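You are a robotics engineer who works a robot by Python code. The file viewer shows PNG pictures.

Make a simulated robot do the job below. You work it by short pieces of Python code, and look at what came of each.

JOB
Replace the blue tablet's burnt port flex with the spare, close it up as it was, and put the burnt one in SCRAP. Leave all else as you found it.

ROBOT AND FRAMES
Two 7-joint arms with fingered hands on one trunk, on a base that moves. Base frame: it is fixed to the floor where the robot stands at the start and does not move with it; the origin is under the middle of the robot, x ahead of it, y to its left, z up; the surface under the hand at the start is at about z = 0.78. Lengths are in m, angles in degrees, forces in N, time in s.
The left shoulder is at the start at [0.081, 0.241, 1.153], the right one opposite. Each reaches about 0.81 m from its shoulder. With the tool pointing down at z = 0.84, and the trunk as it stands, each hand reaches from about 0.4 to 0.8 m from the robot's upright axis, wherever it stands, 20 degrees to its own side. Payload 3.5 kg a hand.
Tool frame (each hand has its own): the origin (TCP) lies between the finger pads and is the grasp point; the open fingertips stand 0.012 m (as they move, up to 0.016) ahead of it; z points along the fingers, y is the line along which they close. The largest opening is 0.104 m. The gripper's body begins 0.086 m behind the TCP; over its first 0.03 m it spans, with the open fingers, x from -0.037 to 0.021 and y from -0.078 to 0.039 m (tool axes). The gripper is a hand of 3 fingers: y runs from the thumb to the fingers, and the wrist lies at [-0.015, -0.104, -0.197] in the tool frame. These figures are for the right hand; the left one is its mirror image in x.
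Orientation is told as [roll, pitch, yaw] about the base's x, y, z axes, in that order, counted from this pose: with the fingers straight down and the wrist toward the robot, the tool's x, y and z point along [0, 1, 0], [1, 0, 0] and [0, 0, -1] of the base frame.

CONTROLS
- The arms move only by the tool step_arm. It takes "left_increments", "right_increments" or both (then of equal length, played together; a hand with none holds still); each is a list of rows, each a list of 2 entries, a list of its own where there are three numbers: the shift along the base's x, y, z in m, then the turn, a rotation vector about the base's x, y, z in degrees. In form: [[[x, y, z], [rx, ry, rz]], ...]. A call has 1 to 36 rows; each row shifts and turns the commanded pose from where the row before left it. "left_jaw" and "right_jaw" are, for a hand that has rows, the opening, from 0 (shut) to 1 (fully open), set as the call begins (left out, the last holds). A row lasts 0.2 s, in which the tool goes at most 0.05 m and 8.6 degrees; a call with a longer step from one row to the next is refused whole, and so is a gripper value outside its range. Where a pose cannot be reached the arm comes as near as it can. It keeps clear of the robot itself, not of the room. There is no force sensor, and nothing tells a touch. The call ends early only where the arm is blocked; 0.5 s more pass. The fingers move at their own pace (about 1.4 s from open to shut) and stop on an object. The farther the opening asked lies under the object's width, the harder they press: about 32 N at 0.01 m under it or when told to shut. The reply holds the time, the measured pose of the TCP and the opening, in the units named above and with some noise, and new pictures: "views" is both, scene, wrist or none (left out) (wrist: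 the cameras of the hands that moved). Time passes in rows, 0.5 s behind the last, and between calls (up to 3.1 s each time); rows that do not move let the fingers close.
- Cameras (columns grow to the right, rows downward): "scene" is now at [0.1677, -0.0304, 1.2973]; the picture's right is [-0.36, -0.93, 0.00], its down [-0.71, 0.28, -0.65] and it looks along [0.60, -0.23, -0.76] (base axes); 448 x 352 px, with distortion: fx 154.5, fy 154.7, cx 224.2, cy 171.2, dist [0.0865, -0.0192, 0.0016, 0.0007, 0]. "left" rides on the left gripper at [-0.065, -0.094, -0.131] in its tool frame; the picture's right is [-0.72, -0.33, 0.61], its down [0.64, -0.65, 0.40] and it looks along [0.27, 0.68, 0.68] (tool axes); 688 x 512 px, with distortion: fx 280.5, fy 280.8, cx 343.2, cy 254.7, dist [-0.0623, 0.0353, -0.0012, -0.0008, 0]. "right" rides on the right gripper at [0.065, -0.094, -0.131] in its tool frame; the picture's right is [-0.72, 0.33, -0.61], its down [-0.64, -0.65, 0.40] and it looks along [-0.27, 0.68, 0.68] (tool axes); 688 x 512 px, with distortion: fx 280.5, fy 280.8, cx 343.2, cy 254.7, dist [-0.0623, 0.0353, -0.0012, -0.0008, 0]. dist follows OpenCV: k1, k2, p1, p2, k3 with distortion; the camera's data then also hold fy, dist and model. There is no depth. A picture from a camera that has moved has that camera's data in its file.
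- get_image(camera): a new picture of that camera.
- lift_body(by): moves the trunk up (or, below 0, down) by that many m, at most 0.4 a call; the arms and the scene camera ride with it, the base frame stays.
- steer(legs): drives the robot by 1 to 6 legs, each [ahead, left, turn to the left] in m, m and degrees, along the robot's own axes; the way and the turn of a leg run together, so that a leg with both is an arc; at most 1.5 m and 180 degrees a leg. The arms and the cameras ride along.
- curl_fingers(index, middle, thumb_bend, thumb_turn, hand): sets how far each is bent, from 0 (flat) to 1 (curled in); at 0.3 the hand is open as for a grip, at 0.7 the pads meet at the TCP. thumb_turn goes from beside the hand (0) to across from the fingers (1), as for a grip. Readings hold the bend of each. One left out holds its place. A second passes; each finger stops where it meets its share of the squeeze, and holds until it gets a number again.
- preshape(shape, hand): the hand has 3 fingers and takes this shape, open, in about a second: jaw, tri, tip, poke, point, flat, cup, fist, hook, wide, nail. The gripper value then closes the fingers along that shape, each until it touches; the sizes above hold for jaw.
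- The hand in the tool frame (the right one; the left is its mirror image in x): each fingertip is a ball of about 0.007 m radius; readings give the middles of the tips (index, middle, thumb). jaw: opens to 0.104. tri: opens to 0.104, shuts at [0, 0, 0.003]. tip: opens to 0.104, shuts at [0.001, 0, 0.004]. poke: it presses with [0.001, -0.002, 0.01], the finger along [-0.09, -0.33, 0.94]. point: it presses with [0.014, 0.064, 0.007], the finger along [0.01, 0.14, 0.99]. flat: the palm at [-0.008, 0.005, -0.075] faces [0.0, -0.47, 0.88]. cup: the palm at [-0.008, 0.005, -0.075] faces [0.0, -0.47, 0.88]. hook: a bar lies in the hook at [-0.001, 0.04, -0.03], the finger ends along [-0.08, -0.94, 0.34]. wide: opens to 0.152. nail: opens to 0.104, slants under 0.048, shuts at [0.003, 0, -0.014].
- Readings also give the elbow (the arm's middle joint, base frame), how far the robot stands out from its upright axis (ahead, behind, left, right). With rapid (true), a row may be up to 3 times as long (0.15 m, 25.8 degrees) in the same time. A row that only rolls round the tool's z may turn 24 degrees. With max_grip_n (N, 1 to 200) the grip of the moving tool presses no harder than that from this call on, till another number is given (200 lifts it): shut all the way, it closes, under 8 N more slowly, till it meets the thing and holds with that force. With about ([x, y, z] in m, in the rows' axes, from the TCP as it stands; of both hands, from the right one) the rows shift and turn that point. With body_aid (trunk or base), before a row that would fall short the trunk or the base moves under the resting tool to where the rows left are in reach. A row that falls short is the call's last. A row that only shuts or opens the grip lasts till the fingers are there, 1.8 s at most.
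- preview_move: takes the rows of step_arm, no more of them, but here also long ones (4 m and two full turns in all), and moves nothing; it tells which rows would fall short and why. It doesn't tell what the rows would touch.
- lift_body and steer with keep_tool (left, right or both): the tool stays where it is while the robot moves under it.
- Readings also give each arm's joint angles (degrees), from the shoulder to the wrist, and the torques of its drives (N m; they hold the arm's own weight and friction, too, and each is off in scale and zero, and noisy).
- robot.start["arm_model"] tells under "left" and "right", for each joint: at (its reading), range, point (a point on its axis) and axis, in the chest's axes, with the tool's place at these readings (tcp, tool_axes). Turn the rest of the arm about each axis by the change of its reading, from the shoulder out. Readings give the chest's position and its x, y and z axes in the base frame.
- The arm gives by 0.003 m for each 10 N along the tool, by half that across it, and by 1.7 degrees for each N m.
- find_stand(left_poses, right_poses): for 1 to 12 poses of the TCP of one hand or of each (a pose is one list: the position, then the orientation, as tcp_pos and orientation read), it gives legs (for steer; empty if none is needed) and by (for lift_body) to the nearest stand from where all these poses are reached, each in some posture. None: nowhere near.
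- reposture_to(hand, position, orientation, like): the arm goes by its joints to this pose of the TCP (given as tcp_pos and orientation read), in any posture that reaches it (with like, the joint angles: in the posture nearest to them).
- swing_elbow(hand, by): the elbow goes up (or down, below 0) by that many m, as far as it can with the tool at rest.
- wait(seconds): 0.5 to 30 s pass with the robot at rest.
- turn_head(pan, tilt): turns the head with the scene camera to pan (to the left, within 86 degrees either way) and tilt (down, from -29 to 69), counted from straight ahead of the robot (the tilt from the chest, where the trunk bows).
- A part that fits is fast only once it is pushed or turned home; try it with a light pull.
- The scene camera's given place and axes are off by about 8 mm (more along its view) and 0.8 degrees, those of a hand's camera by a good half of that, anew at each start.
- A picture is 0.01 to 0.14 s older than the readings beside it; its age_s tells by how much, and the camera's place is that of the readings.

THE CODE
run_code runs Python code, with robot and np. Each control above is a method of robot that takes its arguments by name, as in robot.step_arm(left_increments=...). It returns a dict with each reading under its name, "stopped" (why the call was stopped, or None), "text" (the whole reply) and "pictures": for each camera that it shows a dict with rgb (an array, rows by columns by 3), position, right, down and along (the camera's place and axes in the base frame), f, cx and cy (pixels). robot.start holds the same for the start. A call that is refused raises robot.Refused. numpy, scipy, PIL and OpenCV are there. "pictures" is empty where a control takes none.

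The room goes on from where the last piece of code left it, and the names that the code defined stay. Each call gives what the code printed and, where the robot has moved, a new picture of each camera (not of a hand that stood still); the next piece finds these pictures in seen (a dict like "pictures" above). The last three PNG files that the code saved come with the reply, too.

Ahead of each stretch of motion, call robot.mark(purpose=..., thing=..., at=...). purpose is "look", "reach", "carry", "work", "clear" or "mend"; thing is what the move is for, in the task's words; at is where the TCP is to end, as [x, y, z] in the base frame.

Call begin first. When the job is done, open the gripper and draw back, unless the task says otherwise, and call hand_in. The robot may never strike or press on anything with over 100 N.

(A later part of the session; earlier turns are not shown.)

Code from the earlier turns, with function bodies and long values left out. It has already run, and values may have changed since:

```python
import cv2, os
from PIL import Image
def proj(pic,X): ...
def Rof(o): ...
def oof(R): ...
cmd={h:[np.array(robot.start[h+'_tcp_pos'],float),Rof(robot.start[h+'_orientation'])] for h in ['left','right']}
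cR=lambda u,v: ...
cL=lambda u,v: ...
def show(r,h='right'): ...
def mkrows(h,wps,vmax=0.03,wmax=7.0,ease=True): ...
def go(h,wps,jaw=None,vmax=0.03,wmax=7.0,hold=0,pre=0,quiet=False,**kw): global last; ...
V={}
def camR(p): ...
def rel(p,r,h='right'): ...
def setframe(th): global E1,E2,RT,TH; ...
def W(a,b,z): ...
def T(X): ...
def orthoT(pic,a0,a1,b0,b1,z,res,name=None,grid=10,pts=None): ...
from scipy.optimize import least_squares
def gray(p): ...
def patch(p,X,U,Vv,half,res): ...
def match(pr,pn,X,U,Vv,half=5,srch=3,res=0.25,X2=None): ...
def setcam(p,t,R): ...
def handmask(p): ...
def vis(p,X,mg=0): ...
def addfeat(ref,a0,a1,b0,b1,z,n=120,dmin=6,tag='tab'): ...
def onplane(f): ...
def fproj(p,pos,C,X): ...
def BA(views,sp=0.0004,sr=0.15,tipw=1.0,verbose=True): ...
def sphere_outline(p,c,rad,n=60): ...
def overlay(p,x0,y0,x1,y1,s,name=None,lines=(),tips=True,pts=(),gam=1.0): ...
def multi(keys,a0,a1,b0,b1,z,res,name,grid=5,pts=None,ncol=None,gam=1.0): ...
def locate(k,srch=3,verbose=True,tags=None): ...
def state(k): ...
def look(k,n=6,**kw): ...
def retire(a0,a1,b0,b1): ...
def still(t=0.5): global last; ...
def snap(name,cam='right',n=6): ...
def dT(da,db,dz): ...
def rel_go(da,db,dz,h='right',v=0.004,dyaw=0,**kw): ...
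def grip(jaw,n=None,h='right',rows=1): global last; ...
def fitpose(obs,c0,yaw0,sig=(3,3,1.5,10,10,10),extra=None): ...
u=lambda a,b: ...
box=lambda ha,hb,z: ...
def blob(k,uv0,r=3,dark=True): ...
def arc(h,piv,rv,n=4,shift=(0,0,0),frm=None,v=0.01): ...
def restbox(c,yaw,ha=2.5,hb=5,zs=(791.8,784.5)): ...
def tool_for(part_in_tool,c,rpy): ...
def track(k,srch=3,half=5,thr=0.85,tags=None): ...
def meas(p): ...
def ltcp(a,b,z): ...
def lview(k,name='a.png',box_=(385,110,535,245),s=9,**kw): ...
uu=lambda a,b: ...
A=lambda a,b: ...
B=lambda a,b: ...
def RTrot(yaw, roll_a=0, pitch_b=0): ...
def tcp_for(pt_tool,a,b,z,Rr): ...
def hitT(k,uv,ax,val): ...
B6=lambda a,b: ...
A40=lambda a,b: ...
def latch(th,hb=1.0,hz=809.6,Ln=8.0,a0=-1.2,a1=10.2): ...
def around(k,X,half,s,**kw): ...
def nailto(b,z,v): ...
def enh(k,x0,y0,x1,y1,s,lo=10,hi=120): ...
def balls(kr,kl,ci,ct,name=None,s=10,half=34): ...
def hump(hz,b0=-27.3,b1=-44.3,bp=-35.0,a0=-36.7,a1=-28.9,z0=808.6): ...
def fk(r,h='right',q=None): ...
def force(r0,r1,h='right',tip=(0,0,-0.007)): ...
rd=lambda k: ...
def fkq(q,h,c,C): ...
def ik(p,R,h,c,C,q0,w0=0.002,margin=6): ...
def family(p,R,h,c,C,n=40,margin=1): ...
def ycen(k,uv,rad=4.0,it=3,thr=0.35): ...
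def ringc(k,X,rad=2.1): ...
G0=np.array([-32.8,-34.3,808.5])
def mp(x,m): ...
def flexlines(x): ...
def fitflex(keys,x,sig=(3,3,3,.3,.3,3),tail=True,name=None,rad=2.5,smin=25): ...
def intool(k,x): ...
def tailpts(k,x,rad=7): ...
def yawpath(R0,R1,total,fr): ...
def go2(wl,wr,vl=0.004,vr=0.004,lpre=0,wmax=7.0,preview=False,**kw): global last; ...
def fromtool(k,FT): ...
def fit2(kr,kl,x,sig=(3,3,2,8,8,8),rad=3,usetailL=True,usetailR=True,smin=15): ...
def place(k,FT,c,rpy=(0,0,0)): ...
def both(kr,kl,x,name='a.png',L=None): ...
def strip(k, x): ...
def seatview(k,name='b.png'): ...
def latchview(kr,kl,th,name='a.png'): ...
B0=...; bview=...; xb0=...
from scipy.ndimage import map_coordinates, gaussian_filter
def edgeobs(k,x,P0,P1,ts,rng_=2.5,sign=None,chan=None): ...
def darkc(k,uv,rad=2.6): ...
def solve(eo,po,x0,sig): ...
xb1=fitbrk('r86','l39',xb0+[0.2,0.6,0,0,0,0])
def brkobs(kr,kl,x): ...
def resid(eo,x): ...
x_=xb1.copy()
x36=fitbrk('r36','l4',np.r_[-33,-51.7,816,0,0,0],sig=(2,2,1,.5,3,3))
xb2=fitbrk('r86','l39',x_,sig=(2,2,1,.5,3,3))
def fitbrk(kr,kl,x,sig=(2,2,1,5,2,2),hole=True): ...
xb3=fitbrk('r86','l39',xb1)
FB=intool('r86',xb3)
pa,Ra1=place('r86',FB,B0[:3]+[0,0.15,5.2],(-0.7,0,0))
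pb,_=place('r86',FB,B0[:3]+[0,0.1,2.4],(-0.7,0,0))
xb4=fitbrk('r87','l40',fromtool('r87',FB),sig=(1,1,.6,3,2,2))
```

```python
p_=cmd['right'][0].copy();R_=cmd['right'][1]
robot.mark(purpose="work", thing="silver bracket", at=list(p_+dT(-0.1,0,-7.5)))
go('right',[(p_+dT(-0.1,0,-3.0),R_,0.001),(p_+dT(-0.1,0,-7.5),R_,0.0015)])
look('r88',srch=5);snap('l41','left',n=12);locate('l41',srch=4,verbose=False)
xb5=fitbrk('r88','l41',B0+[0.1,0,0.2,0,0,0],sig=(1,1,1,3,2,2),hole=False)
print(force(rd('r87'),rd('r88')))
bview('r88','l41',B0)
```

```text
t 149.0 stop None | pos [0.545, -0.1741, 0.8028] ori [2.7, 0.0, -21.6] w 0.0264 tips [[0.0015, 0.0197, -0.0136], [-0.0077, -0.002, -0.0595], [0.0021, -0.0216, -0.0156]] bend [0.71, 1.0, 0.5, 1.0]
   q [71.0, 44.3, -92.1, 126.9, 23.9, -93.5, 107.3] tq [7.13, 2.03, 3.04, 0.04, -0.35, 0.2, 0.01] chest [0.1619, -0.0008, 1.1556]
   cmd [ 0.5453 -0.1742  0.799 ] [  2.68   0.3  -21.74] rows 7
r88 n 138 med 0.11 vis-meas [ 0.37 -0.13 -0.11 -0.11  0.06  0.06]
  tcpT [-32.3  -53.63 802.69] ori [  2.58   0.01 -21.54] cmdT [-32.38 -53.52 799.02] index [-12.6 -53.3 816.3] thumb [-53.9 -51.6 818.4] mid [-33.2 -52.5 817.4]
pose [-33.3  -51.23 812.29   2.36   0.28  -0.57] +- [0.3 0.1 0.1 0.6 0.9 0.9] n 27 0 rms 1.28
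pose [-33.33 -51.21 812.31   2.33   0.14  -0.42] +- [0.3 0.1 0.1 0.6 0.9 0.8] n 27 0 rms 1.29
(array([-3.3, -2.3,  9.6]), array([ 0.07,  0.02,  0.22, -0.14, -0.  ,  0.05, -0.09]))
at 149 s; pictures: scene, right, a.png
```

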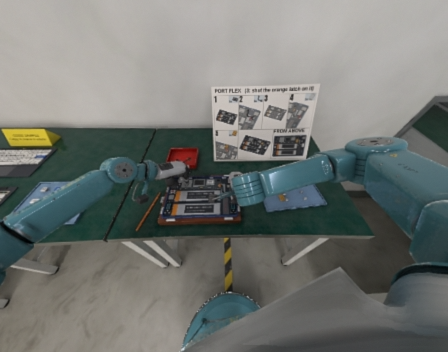

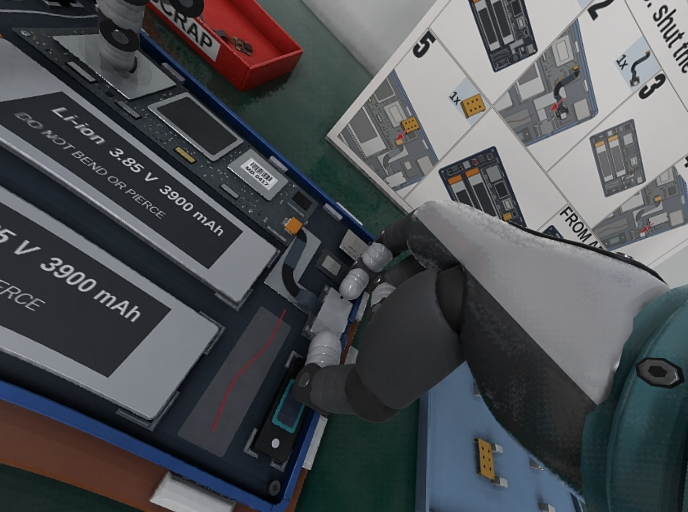

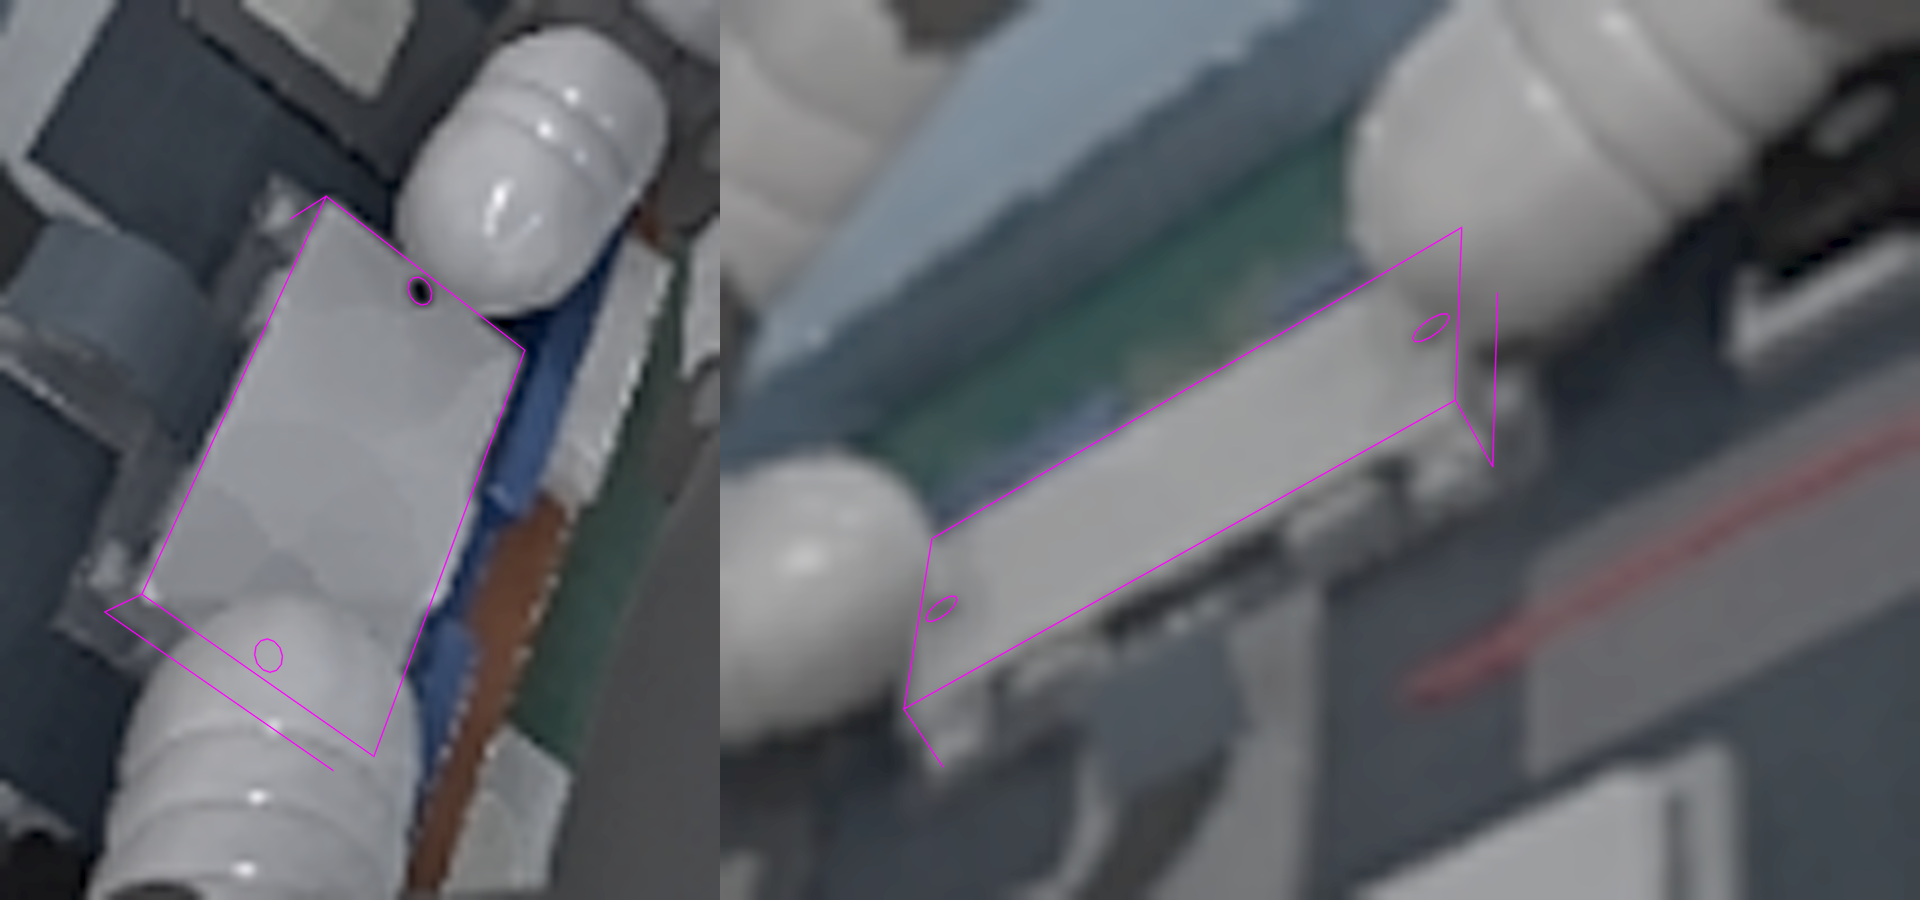

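```python
robot.mark(purpose="work", thing="silver bracket", at=list(cmd['right'][0]+dT(0,0,5.9)))
go('right',[(cmd['right'][0]+dT(0,0,4.7),R_,0.0025),(cmd['right'][0]+dT(0,0,5.9),R_,0.0012)])
look('r89',srch=5);snap('l42','left',n=12);locate('l42',srch=4,verbose=False)
def lift_of(kr,kl,x=B0):
    eo=edgeobs(kl,x,(16,-9.1,0),(-16,-9.1,0),np.linspace(0.1,0.75,10))+edgeobs(kl,x,(16,9.1,-1),(-16,9.1,-1),[0.42,0.47,0.52,0.57])
    r=[float((uv-proj(V[k],mp(x,[m]))[0])@n) for k,m,uv,n in eo];print(kl,np.round(r,1))
    uv=proj(V[kr],mp(x,[(14.5,0,0)]))[0];print(kr,'hole off',(darkc(kr,uv,1.9)[0]-uv).round(2))
lift_of('r88','l41');lift_of('r89','l42')
print(force(rd('r87'),rd('r89')))
bview('r89','l42',B0)
```

```text
t 149.9 stop None | pos [0.5455, -0.175, 0.8038] ori [2.3, 0.0, -21.7] w 0.0257 tips [[0.0015, 0.0197, -0.0136], [-0.0077, -0.002, -0.0595], [0.0021, -0.0221, -0.014]] bend [0.71, 1.0, 0.5, 1.0]
   q [71.1, 44.3, -91.9, 127.1, 24.2, -93.8, 107.2] tq [10.17, 2.44, 5.38, 2.1, -0.61, -0.16, 0.02] chest [0.1617, -0.0009, 1.1562]
   cmd [ 0.5453 -0.1742  0.8049] [  2.68   0.3  -21.74] rows 3
r89 n 137 med 0.09 vis-meas [-0.36  0.48 -0.54  0.22  0.07  0.07]
  tcpT [-32.25 -53.69 803.26] ori [  2.48   0.14 -21.63] cmdT [-32.38 -53.52 804.92] index [-12.5 -53.3 816.9] thumb [-54.3 -51.6 817.4] mid [-33.4 -52.5 817.1]
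l41 [-0.2 -0.2 -0.1 -0.1 -0.2 -0.1 -0.1 -0.1 -0.3 -0.3 -0.5 -0.4 -0.3 -0.4]
r88 hole off [0.09 0.11]
l42 [-0.1 -0.1 -0.1 -0.2 -0.1 -0.1  0.   0.  -0.3 -0.2 -0.3 -0.4 -0.5 -0.5]
r89 hole off [0.09 0.12]
(array([ 0.7,  0.2, -1.7]), array([ 0.56,  0.58,  0.5 , -0.29,  0.08,  0.09, -0.07]))
at 150 s; pictures: scene, a.png
```

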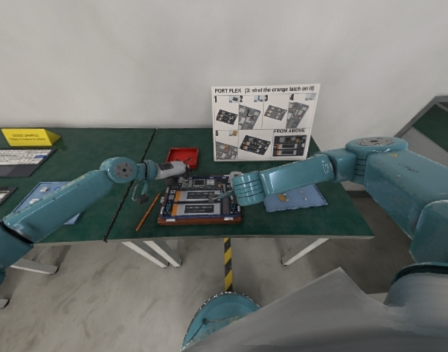

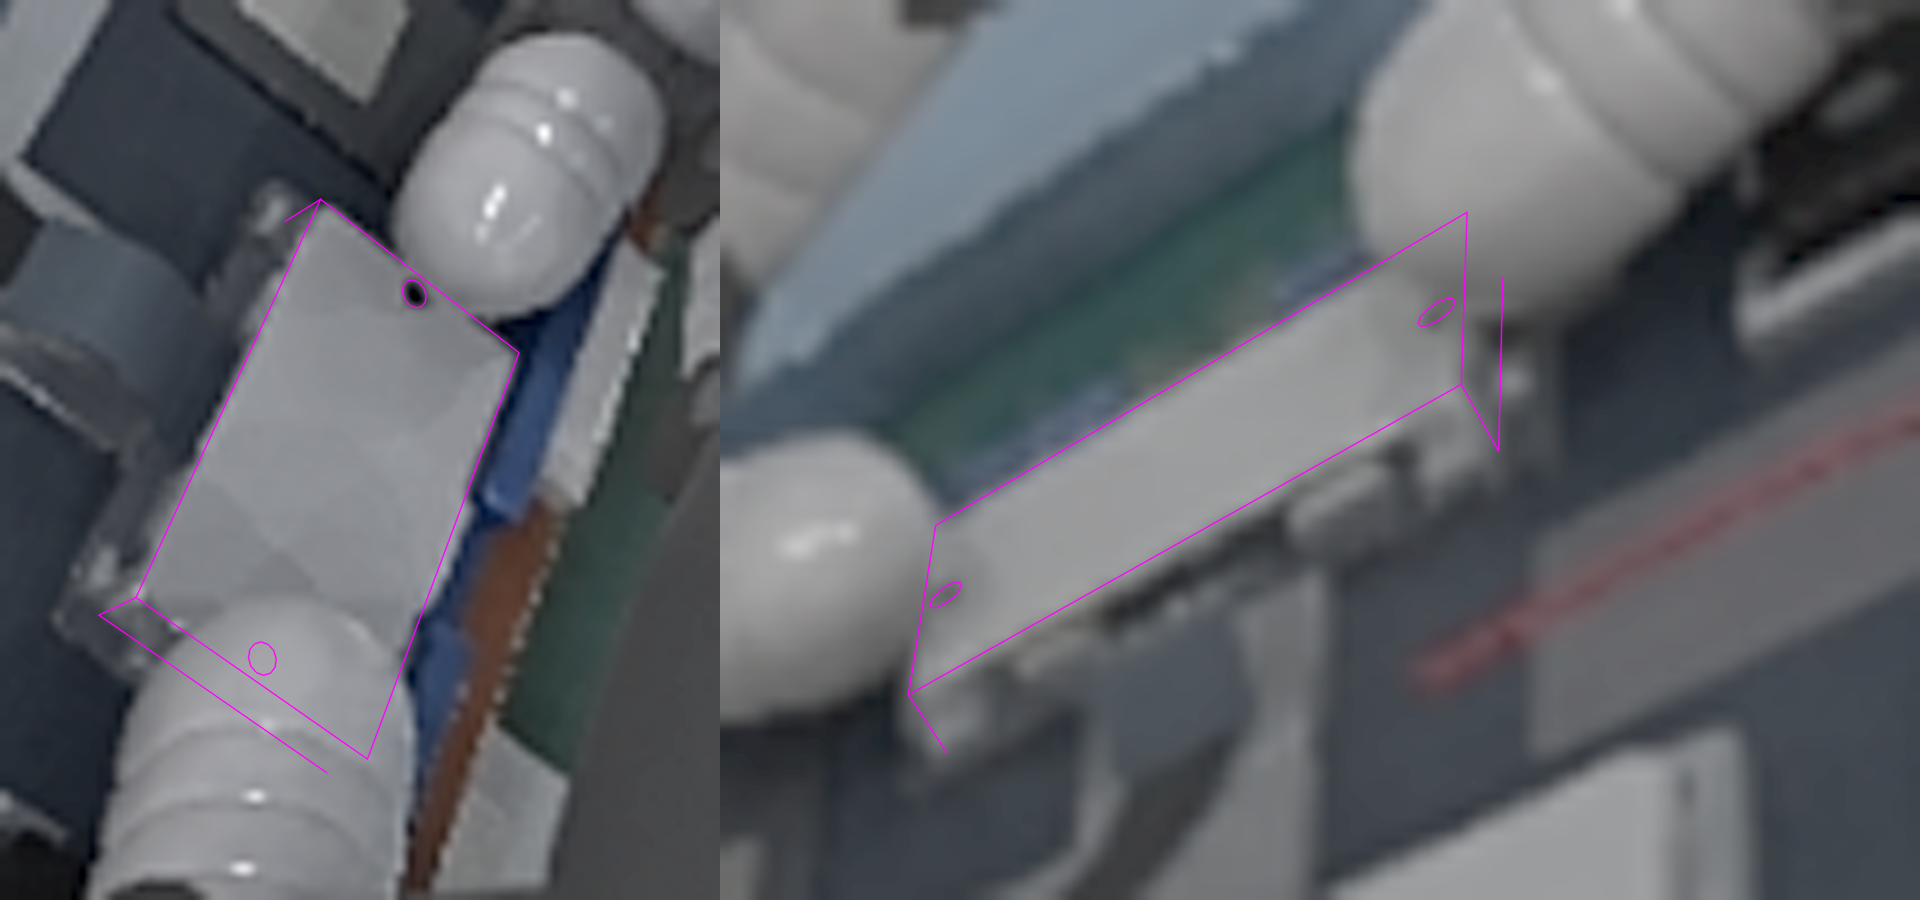

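```python
for a,b in [('r26','r27'),('r28','r27'),('r24','r27'),('r35','r36'),('r34','r36'),('r84','r85'),('r74','r73'),('r67','r72')]:
    print(a,b,force(rd(a),rd(b))[0])
for k in ['r29','r30','r31','r32']: print(k,V[k]['read']['right_gripper_width'],end='');state(k)
for k in ['r24','r25','r26','r27','r28','r29','r30','r31','r32','r33']:
    uv=proj(V[k],mp(B0,[(14.5,0,0)]))[0];print(k,(darkc(k,uv,1.9)[0]-uv).round(2))
```

```text
r26 r27 [-0.3  0.7 -1.8]
r28 r27 [ 0.4  0.3 -1.1]
r24 r27 [ 0.5  0.3 -2.5]
r35 r36 [ 0.3  0.3 -1.4]
r34 r36 [ 1.   0.4 -1. ]
r84 r85 [-0.1  0.3 -0.7]
r74 r73 [ 0.1  0.3 -1.3]
r67 r72 [-1.   0.6 -1.4]
r29 0.0313  tcpT [-32.35 -53.58 804.03] ori [  0.09   0.04 -20.05] cmdT [-32.3 -54.  803.4] index [ -9.4 -51.7 817. ] thumb [-56.7 -52.  819.8] mid [-33.1 -51.9 818.4]
r30 0.0312  tcpT [-32.65 -53.83 804.99] ori [  0.07   1.   -20.08] cmdT [-32.3 -54.  804.6] index [ -9.5 -52.  817.6] thumb [-56.8 -52.2 821.2] mid [-33.1 -52.1 819.4]
r31 0.0177  tcpT [-30.29 -54.09 805.27] ori [  0.11   0.92 -19.93] cmdT [-32.3 -54.  804.6] index [-12.3 -52.4 818.7] thumb [-41.5 -51.1 822.8] mid [-26.9 -51.8 820.7]
r32 0.0329  tcpT [-31.98 -53.82 804.59] ori [  0.1    1.01 -19.88] cmdT [-32.3 -54.  804.6] index [ -8.6 -50.9 818.6] thumb [-55.6 -51.9 819.7] mid [-32.1 -51.4 819.2]
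r24 [0.02 0.15]
r25 [ 0.   -0.07]
r26 [ 0.09 -0.14]
r27 [ 0.18 -0.04]
r28 [0.16 0.05]
r29 [-0.04  0.06]
r30 [0.15 0.07]
r31 [ 1.5  -0.25]
r32 [ 1.21 -1.05]
r33 [ 1.31 -1.08]
at 150 s; pictures: none, as the robot has not moved
```

```python
rel_go(0,0,0.6,v=0.001)
look('r90',srch=5);snap('l43','left',n=12);locate('l43',srch=4,verbose=False)
lift_of('r90','l43');print(force(rd('r87'),rd('r90')))
bview('r90','l43',B0)
```

```text
t 150.4 stop None | pos [0.5456, -0.175, 0.8041] ori [2.6, 0.2, -21.6] w 0.0257 tips [[0.0023, 0.0199, -0.0125], [-0.0077, -0.002, -0.0595], [0.0021, -0.0221, -0.014]] bend [0.71, 1.0, 0.5, 1.0]
   q [71.1, 44.3, -91.9, 127.1, 24.3, -93.8, 107.2] tq [10.67, 2.69, 5.4, 2.54, -0.66, -0.33, 0.08] chest [0.1617, -0.0009, 1.1562]
   cmd [ 0.5453 -0.1742  0.8055] [  2.68   0.3  -21.74] rows 1
r90 n 138 med 0.09 vis-meas [-0.43  0.46 -0.84 -0.05 -0.04 -0.03]
  tcpT [-32.23 -53.68 803.26] ori [  2.57   0.14 -21.63] cmdT [-32.38 -53.52 805.52] index [-12.3 -52.5 815.8] thumb [-54.2 -51.6 817.4] mid [-33.2 -52.  816.6]
l43 [-0.1  0.  -0.1 -0.2 -0.1  0.   0.   0.  -0.3 -0.2 -0.5 -0.3 -0.2 -0.3]
r90 hole off [0.09 0.16]
(array([ 1.3,  0.9, -3.6]), array([ 0.67,  0.69,  0.23, -0.14,  0.08,  0.06, -0.  ]))
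at 150 s; pictures: scene, a.png
```

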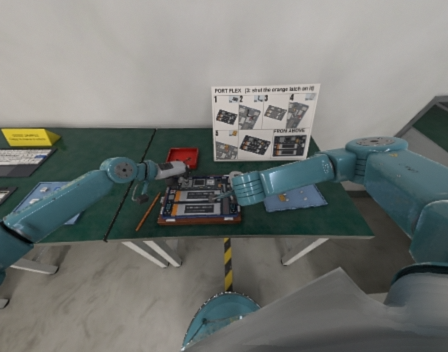

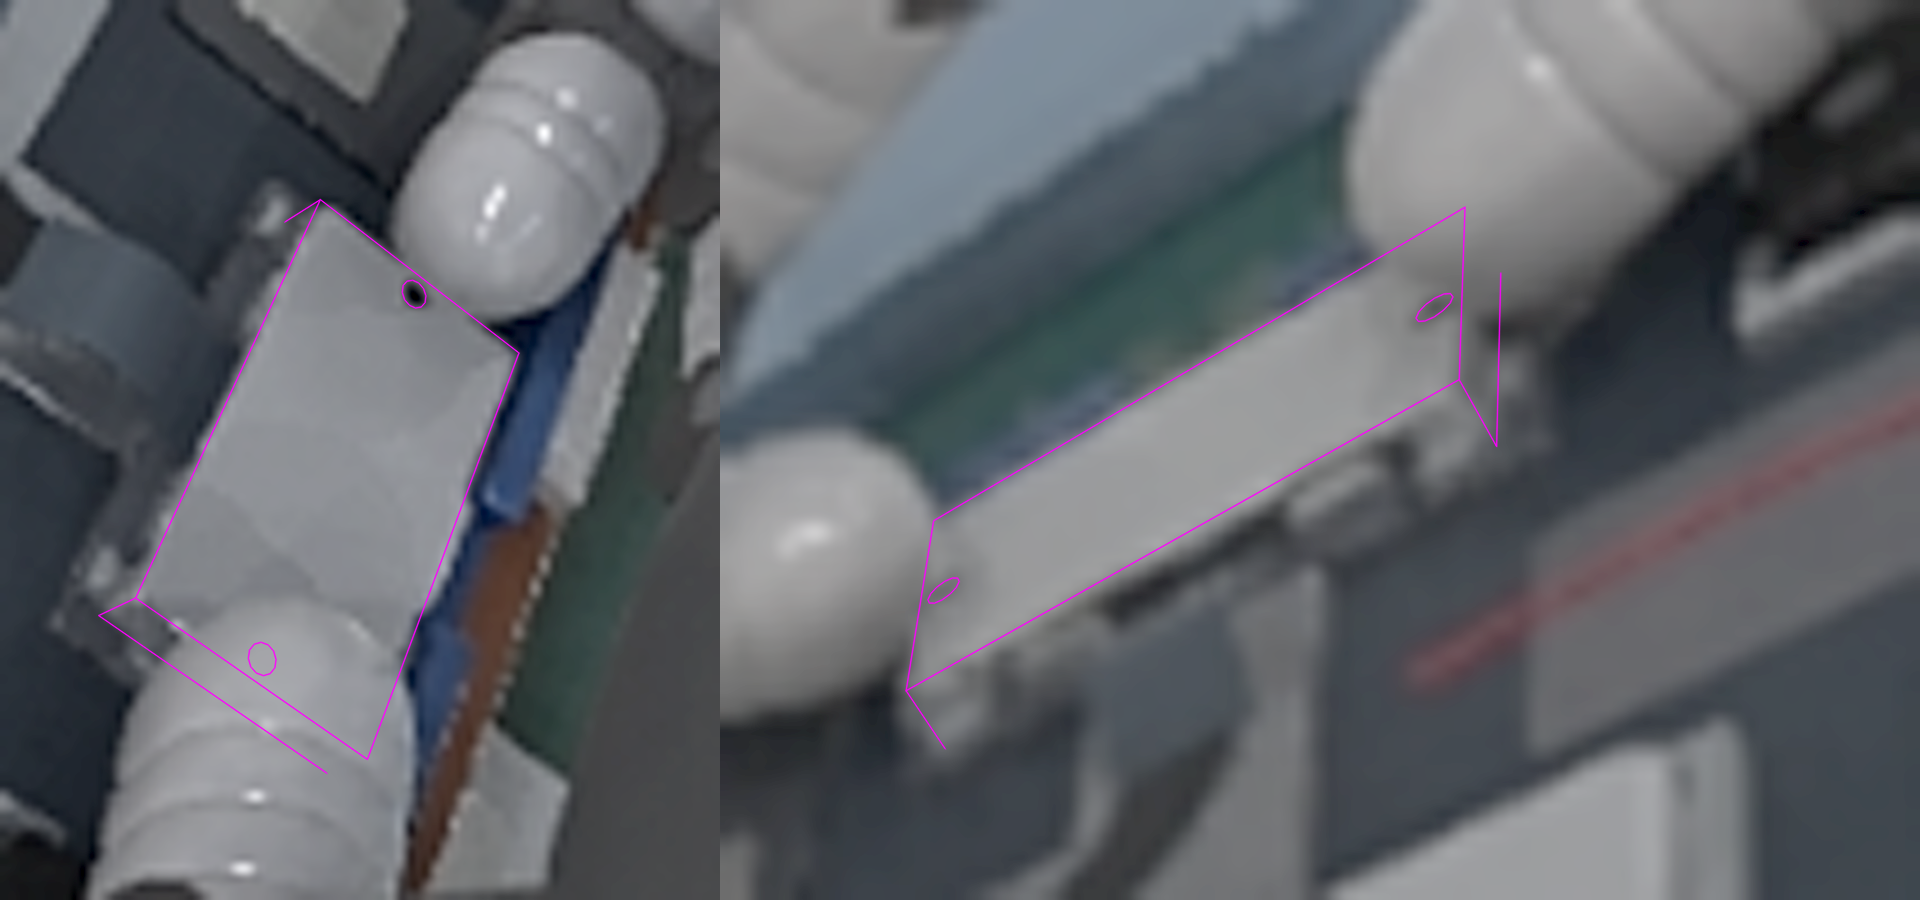

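```python
robot.mark(purpose="clear", thing="silver bracket", at=list(cmd['right'][0]+dT(0,0,-1.5)))
rel_go(0,0,-1.7,v=0.002)
grip(0.33)
look('r91',srch=5);snap('l44','left',n=12);locate('l44',srch=4,verbose=False)
lift_of('r91','l44')
for k in ['r77','r79','r80','r81','r82']:
    print(k);fit2(k,None,np.r_[G0,0,0,0],sig=(1,1,.02,.02,.02,2),usetailL=False,usetailR=False,rad=2)
multi(['r24','r91'],-56,14,-66,8,808.5,0.09,'a.png',grid=5,ncol=2,gam=0.6)
```

```text
t 150.8 stop None | pos [0.5456, -0.175, 0.8043] ori [2.6, 0.2, -21.6] w 0.0257 tips [[0.0023, 0.0199, -0.0125], [-0.0077, -0.002, -0.0595], [0.0021, -0.0221, -0.014]] bend [0.71, 1.0, 0.5, 1.0]
   q [71.1, 44.3, -91.8, 127.1, 24.3, -93.8, 107.2] tq [9.72, 2.13, 4.91, 1.85, -0.84, -0.13, 0.12] chest [0.1616, -0.0009, 1.1562]
   cmd [ 0.5453 -0.1742  0.8038] [  2.68   0.3  -21.74] rows 1
t 152.0 stop None | pos [0.5457, -0.175, 0.8041] ori [2.6, 0.2, -21.7] w 0.0334 tips [[0.0025, 0.0231, -0.0129], [-0.0081, -0.0042, -0.05], [0.0009, -0.0246, -0.0155]] bend [0.68, 0.95, 0.48, 1.0]
   q [71.1, 44.3, -91.8, 127.1, 24.3, -93.8, 107.2] tq [9.49, 2.17, 4.54, 1.99, -0.55, -0.14, 0.05] chest [0.1615, -0.0008, 1.1562]
r91 n 137 med 0.08 vis-meas [-0.62  0.43 -0.41 -0.13 -0.01  0.01]
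  tcpT [-32.33 -53.68 803.69] ori [  2.48   0.14 -21.69] cmdT [-32.38 -53.52 803.82] index [ -9.1 -52.4 816.6] thumb [-56.9 -52.7 819.3] mid [-33.  -52.6 818. ]
l44 [-0.4 -0.2 -0.1 -0.1  0.  -0.1  0.  -0.1 -0.2 -0.3 -0.4 -0.4 -0.4 -0.5]
r91 hole off [0.11 0.2 ]
r77
pose [-33.18 -33.96 808.5   -0.    -0.    -0.16] +- [0.2 0.1 0.  0.  0.  0.4] res [-0.1  0.   0.   0.  -0.  -0.1  0.1  0. ]
  tail [  4.01  -2.57 808.5 ] pcb [-33.33 -51.91 808.5 ] in tool [ 2.14 -2.08 -6.19]
r79
pose [-32.74 -34.27 808.5    0.     0.     0.36] +- [0.2 0.1 0.  0.  0.  0.5] res [-0.   0.   0.  -0.   0.1  0.1 -0.1 -0.1]
  tail [  4.16  -2.54 808.5 ] pcb [-32.73 -52.22 808.5 ] in tool [48.68 35.7  -0.04]
r80
pose [-32.83 -34.32 808.5    0.    -0.     0.24] +- [0.2 0.1 0.  0.  0.  0.5] res [-0.1 -0.1  0.1  0.1 -0.1 -0.   0.1  0. ]
  tail [  4.14  -2.66 808.5 ] pcb [-32.85 -52.27 808.5 ] in tool [37.28 35.73 -4.21]
r81
pose [-32.76 -34.23 808.5    0.    -0.     0.05] +- [0.2 0.1 0.  0.  0.  0.5] res [-0.1  0.   0.1  0.  -0.2 -0.1  0.1  0. ]
  tail [  4.31  -2.7  808.5 ] pcb [-32.85 -52.18 808.5 ] in tool [37.19 35.43 -4.7 ]
r82
pose [-32.71 -34.19 808.5   -0.     0.     0.16] +- [0.2 0.1 0.  0.  0.  0.5] res [ 0. -0. -0. -0. -0.  0.  0.  0.]
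  tail [  4.31  -2.59 808.5 ] pcb [-32.76 -52.14 808.5 ] in tool [33.51 25.62 18.53]
at 152 s; pictures: scene, right, a.png
```

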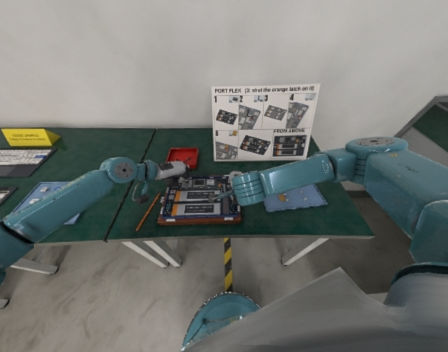

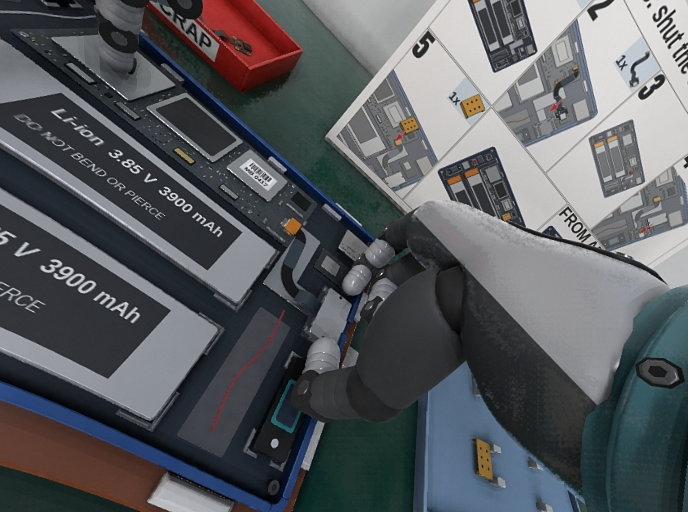

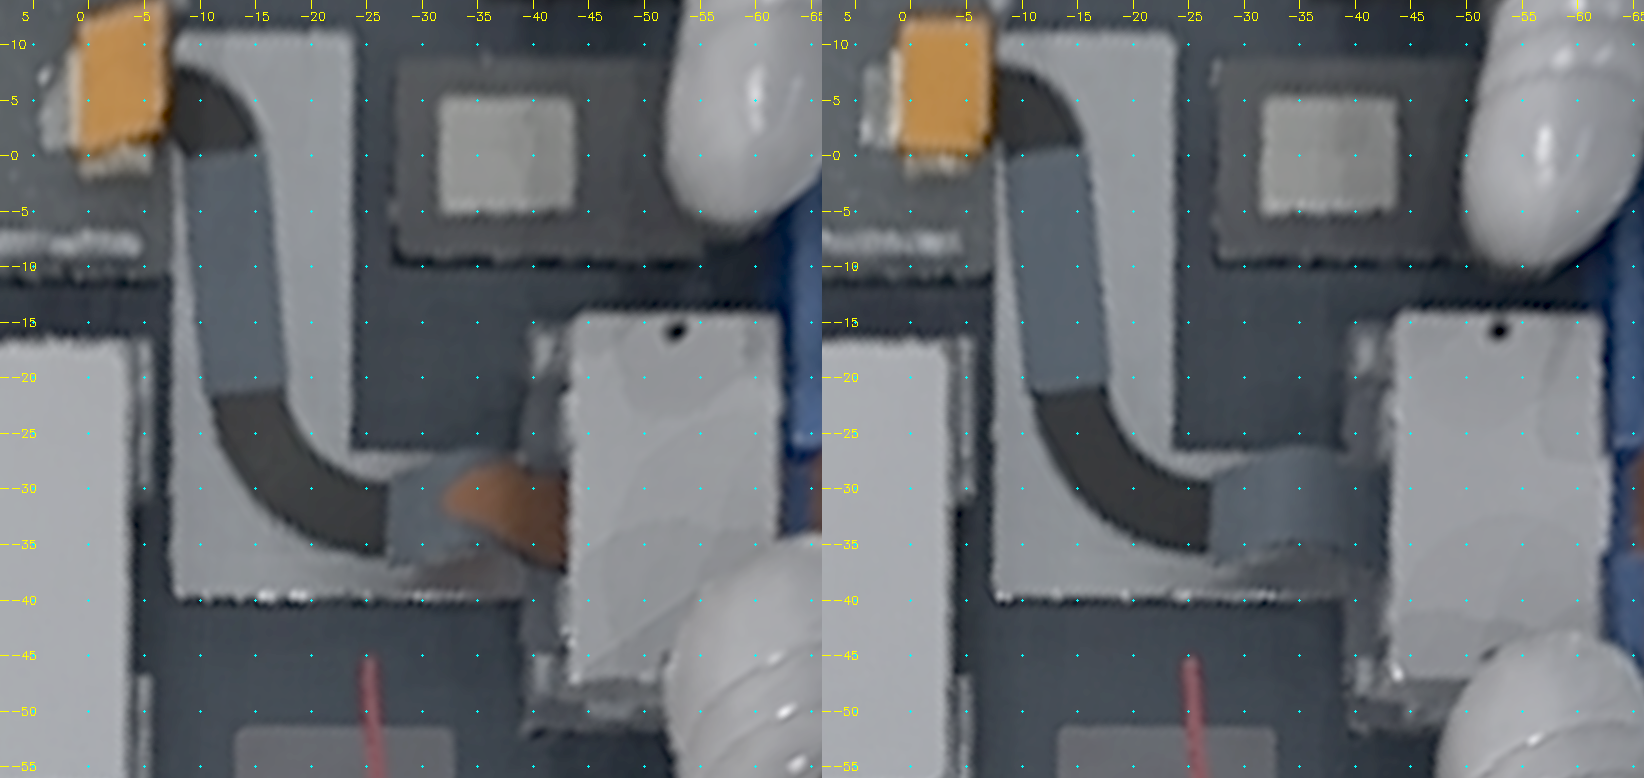

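```python
HM=[(a,b,0) for a in (-6,0,6) for b in (-4,4)]
def goldobs(k,x,rad=2.6,cmin=40,H=None):
    po=[]
    for m in (HM if H is None else H):
        uv0=proj(V[k],mp(x,[m]))[0]
        if not(8<uv0[0]<680 and 8<uv0[1]<504): continue
        uv,c=darkc(k,uv0,rad);uv,c=darkc(k,uv,2.2)
        im=V[k]['rgb'].astype(float);th=np.linspace(0,2*np.pi,12,endpoint=False)
        ring=np.array([im[int(round(uv[1]+3.2*np.sin(t))),int(round(uv[0]+3.2*np.cos(t)))] for t in th])
        if c>cmin and np.mean(ring[:,0]-ring[:,2]>25)>0.8: po.append((k,m,uv,0.2))
    return po
def gold(x):
    th=np.linspace(0,2*np.pi,13)
    return [mp(x,box(12,9,0)),mp(x,[(-12,9,0),(-12,9,-4),(-12,-9,-4),(-12,-9,0)]),mp(x,[(12,9,0),(12,9,-4)])]+[mp(x,np.array(m)+0.9*np.c_[np.cos(th),np.sin(th),0*th]) for m in HM]
C0_=np.array([4.3,1.5,812.6,0,0,0])
for ks in (['r1','r2','r2b','r3','r3b','r4'],['r2b','r3b','r4']):
    po=sum([goldobs(k,C0_) for k in ks],[]);print([(k,m[:2]) for k,m,_,_ in po])
    xs0=solve([],po,C0_,(2,2,2,.01,.01,2))
    print([(proj(V[k],mp(xs0,[m]))[0]-uv).round(1).tolist() for k,m,uv,_ in po])
xg0=np.array([-41,-236.5,788,0,0,7.])
ims=[around(k,W(*xs0[:3]),32,8,gam=0.7,lines=gold(xs0)) for k in ['r2b','r3b','r4']]+[around(k,W(*xg0[:3]),32,8,gam=0.7,lines=gold(xg0)) for k in ['r83','r85','r39']]
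Image.fromarray(np.vstack([np.hstack(ims[:3]),np.hstack(ims[3:])])).save('a.png')
```

```text
[('r1', (-6, -4)), ('r1', (-6, 4)), ('r1', (0, -4)), ('r1', (0, 4)), ('r1', (6, -4)), ('r1', (6, 4)), ('r2', (-6, -4)), ('r2', (-6, 4)), ('r2', (0, -4)), ('r2', (0, 4)), ('r2', (6, 4)), ('r2b', (-6, -4)), ('r2b', (-6, 4)), ('r2b', (0, -4)), ('r2b', (0, 4)), ('r2b', (6, 4)), ('r3', (-6, -4)), ('r3', (-6, 4)), ('r3', (0, 4)), ('r3', (6, 4)), ('r3b', (-6, -4)), ('r3b', (-6, 4)), ('r3b', (0, 4)), ('r3b', (6, 4)), ('r4', (-6, -4)), ('r4', (-6, 4)), ('r4', (0, -4)), ('r4', (0, 4)), ('r4', (6, -4)), ('r4', (6, 4))]
pose [  4.63   1.76 812.26  -0.    -0.    -0.4 ] +- [0.2 0.3 0.4 0.  0.  0.3] n 0 30 rms 1.6
[[0.1, 0.2], [0.2, 0.1], [0.0, 0.0], [0.1, 0.0], [0.0, -0.0], [-0.1, -0.0], [0.2, 0.5], [0.4, 0.4], [0.3, 0.6], [0.4, 0.4], [0.3, 0.5], [-0.2, 0.1], [-0.0, -0.0], [-0.1, -0.0], [-0.1, 0.0], [-0.1, 0.1], [0.9, -0.5], [0.8, -0.6], [0.8, -0.6], [0.7, -0.6], [-0.1, 0.1], [-0.1, -0.0], [-0.1, 0.1], [-0.1, 0.0], [-0.2, -0.0], [-0.3, -0.1], [-0.2, -0.1], [-0.2, -0.0], [-0.3, -0.2], [-0.1, -0.1]]
[('r2b', (-6, -4)), ('r2b', (-6, 4)), ('r2b', (0, -4)), ('r2b', (0, 4)), ('r2b', (6, 4)), ('r3b', (-6, -4)), ('r3b', (-6, 4)), ('r3b', (0, 4)), ('r3b', (6, 4)), ('r4', (-6, -4)), ('r4', (-6, 4)), ('r4', (0, -4)), ('r4', (0, 4)), ('r4', (6, -4)), ('r4', (6, 4))]
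pose [  4.63   1.68 812.48  -0.     0.    -0.37] +- [0.2 0.3 0.5 0.  0.  0.3] n 0 15 rms 0.38
[[-0.1, 0.1], [0.1, -0.0], [0.0, 0.0], [-0.0, 0.1], [0.1, 0.1], [0.1, 0.1], [0.0, 0.0], [0.1, 0.1], [0.1, 0.0], [-0.0, 0.0], [-0.2, -0.1], [-0.0, -0.1], [-0.0, -0.0], [-0.1, -0.2], [0.1, -0.1]]
at 152 s; pictures: a.png
```

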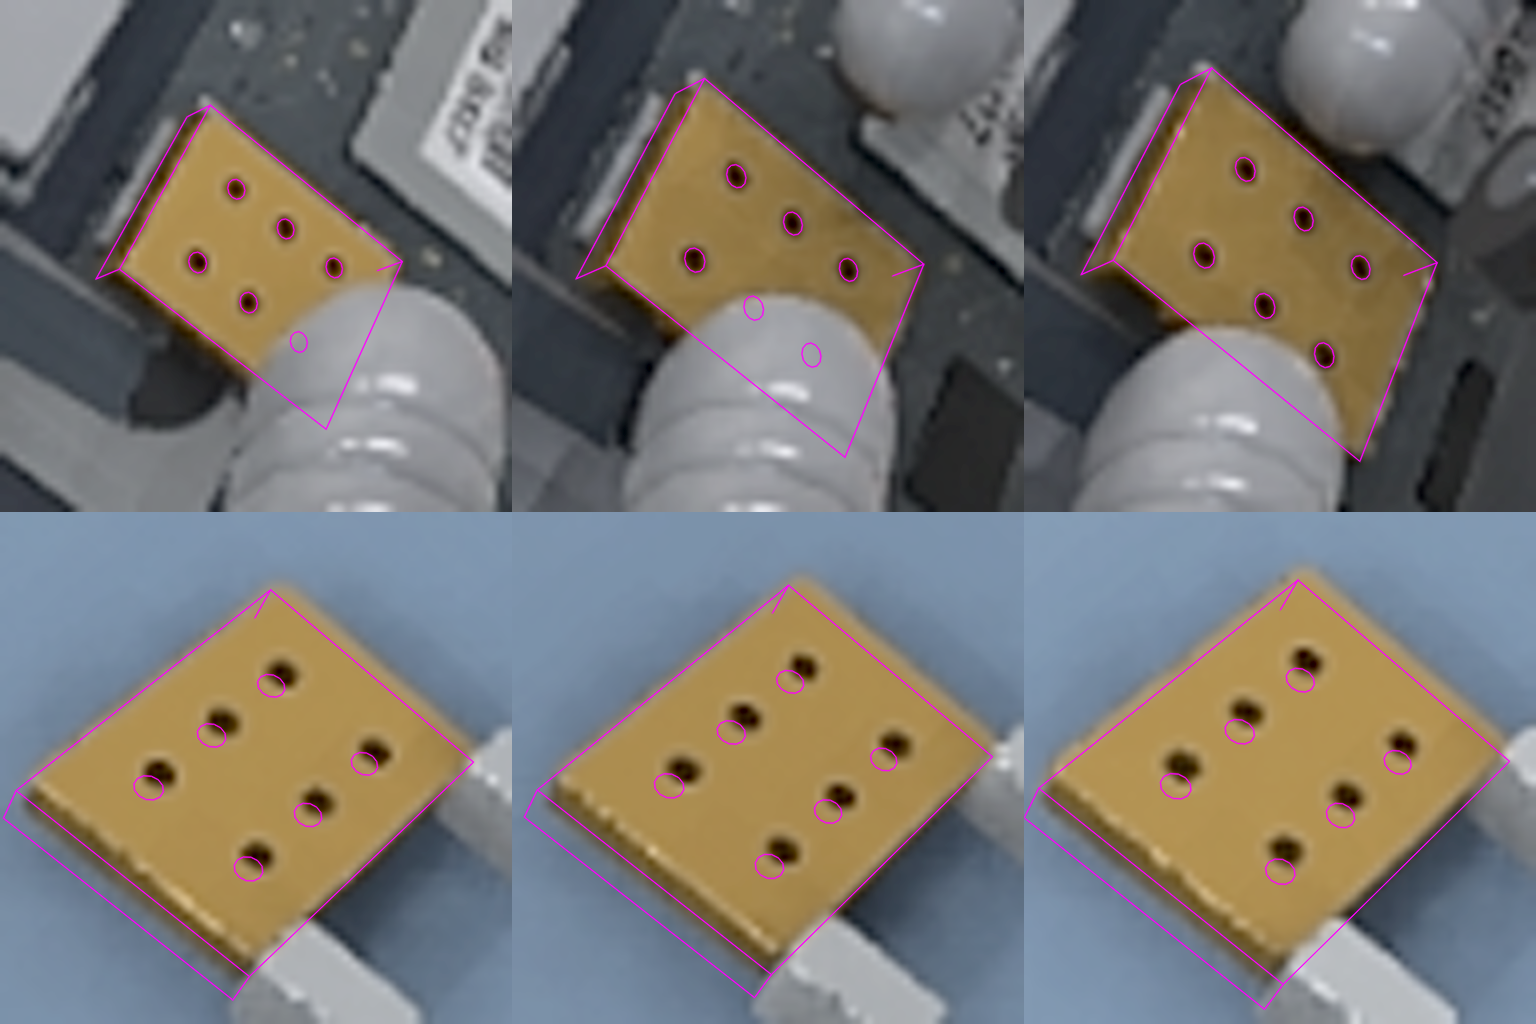

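```python
xg1=xg0+[1.2,-0.2,0,0,0,0]
po=sum([goldobs(k,xg1,3.5) for k in ['r83','r84','r85','r60','r61','r62','r63']],[])
xgt=solve([],po,xg1,(3,3,3,.5,.5,3))
for k in ['r83','r85','r61']:
    solve([],goldobs(k,xgt,3),xgt,(3,3,3,.1,.1,3))
CS=np.array([4.6,1.68,812.48,0,0,0])
multi(['r91','r40','r65','r79'],-25,35,-20,25,809.5,0.1,'a.png',grid=5,ncol=4,gam=0.6)
multi(['r83','r61'],-65,-15,-265,-220,791.4,0.08,'b.png',grid=5,ncol=2,gam=0.8)
```

```text
pose [ -39.53 -236.05  787.7     0.08   -0.31    6.62] +- [0.5 0.2 0.9 0.5 0.5 0.4] n 0 18 rms 1.46
pose [ -39.86 -236.23  788.18    0.08   -0.31    6.33] +- [0.6 0.2 1.  0.1 0.1 0.4] n 0 6 rms 0.3
pose [ -39.42 -236.18  787.9     0.09   -0.32    7.01] +- [0.6 0.2 1.1 0.1 0.1 0.4] n 0 6 rms 0.38
numpy/_core/fromnumeric.py:3860: RuntimeWarning: Mean of empty slice.
  return _methods._mean(a, axis=axis, dtype=dtype,
numpy/_core/_methods.py:144: RuntimeWarning: invalid value encountered in scalar divide
  ret = ret.dtype.type(ret / rcount)
pose [ -39.53 -236.05  787.7     0.08   -0.31    6.62] +- [3.  3.  3.  0.1 0.1 3. ] n 0 0 rms nan
at 152 s; pictures: a.png, b.png
```

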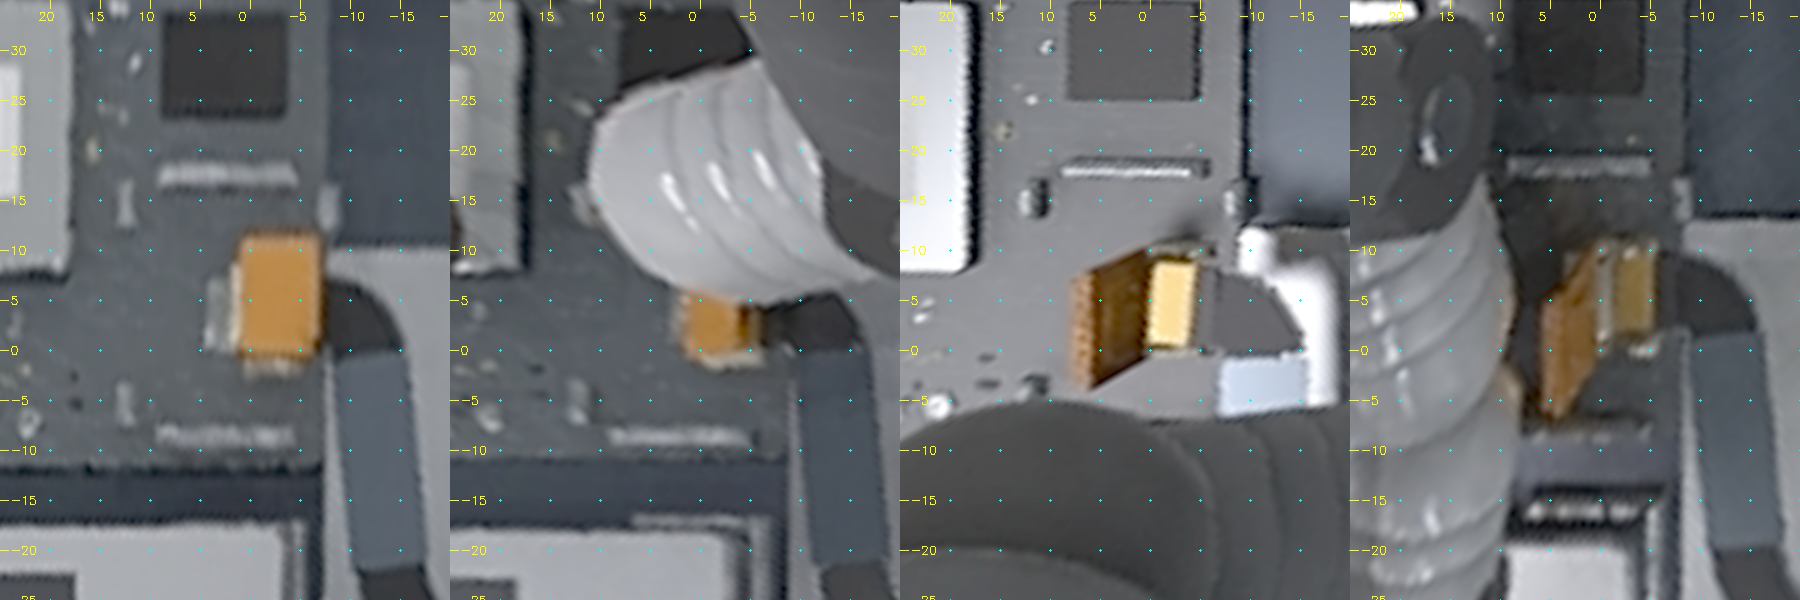

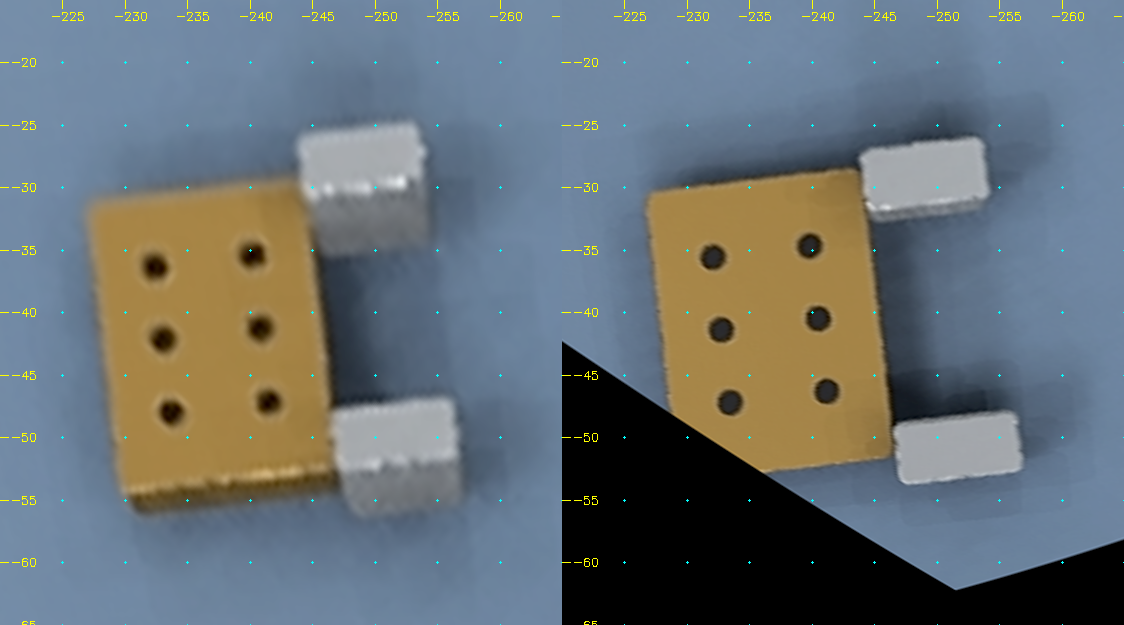

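```python
robot.mark(purpose="reach", thing="gold cover", at=list(W(-39.2,-237,779.6)))
Rg=Rof([0,0,-13.6])
go('right',[(W(-32.4,-53.5,810),R_,0.006),(W(-33,-60,822),Rof([2,0,-21]),0.014)])
w=[(W(-36,-140,830),Rof([0.5,0,-17]),0.035),(W(-39,-225,812),Rg,0.033),(W(-39.3,-236.8,789.6),Rg,0.012)]
rows,_,_=mkrows('right',w+[(W(-39.3,-236.8,779),Rg)]);pv=robot.preview_move(right_increments=rows)['text'];print(pv,len(rows))
if pv.startswith('every row'):
    go('right',w,jaw=0.24)
    look('r92',srch=5);setcam(V['r92'],*meas(V['r92']));state('r92')
    xg2=solve([],goldobs('r92',xgt,3.5),np.r_[-39.6,-236.2,788,0,0,6.7],(3,3,1,.1,.1,3))
    print('in tool',(intool('r92',xg2)[0]*1000).round(2))
    around('r92',W(*xg2[:3]),55,8,gam=0.7,lines=gold(xg2),name='a.png')
```

```text
t 153.0 stop None | pos [0.5421, -0.1812, 0.8224] ori [1.7, 0.0, -20.8] w 0.0348 tips [[0.0025, 0.0231, -0.0129], [-0.0077, -0.0026, -0.048], [0.0021, -0.0252, -0.0154]] bend [0.68, 0.93, 0.48, 1.0]
   q [72.6, 45.9, -90.4, 129.9, 26.6, -95.6, 105.4] tq [9.72, 2.47, 4.66, 1.87, -0.48, -0.19, 0.03] chest [0.1615, -0.0009, 1.1562]
   cmd [ 0.5425 -0.1801  0.822 ] [  2.   0. -21.] rows 3
every row is in reach
right fingertips at the last pose, as now bent (base frame): [[0.499, -0.348, 0.792], [0.471, -0.352, 0.827], [0.452, -0.337, 0.794]] 8
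t 155.0 stop None | pos [0.475, -0.3452, 0.7894] ori [-0.1, 0.0, -13.4] w 0.025 tips [[0.0021, 0.0191, -0.0139], [-0.0091, -0.0046, -0.0472], [0.0025, -0.0208, -0.015]] bend [0.71, 0.93, 0.5, 1.0]
   q [64.8, 84.5, -96.6, 136.8, 13.8, -61.1, 92.8] tq [4.46, 5.62, 3.81, 1.96, -0.52, -0.09, 0.1] chest [0.1625, 0.0006, 1.155]
   cmd [ 0.4761 -0.3441  0.7896] [  0.    0.  -13.6] rows 8
Traceback (most recent call last):
  File "code15", line 21, in look
    snap(k,n=n);setcam(V[k],*meas(V[k]));locate(k,**kw);return V[k]
                                         ~~~~~~^^^^^^^^
  File "code15", line 5, in locate
    track(k,srch=srch if it==0 else 2,tags=tags)
    ~~~~~^^^^^^^^^^^^^^^^^^^^^^^^^^^^^^^^^^^^^^^
  File "code46", line 23, in track
    if not vis(V[k],f['X']): continue
           ~~~^^^^^^^^^^^^^
  File "code11", line 54, in vis
    return 8<uv[0]<680 and 8<uv[1]<504 and not HM[p['cam']][int(uv[1]),int(uv[0])]
                                               ~~^^^^^^^^^^
TypeError: list indices must be integers or slices, not str
at 155 s; pictures: scene, right
```

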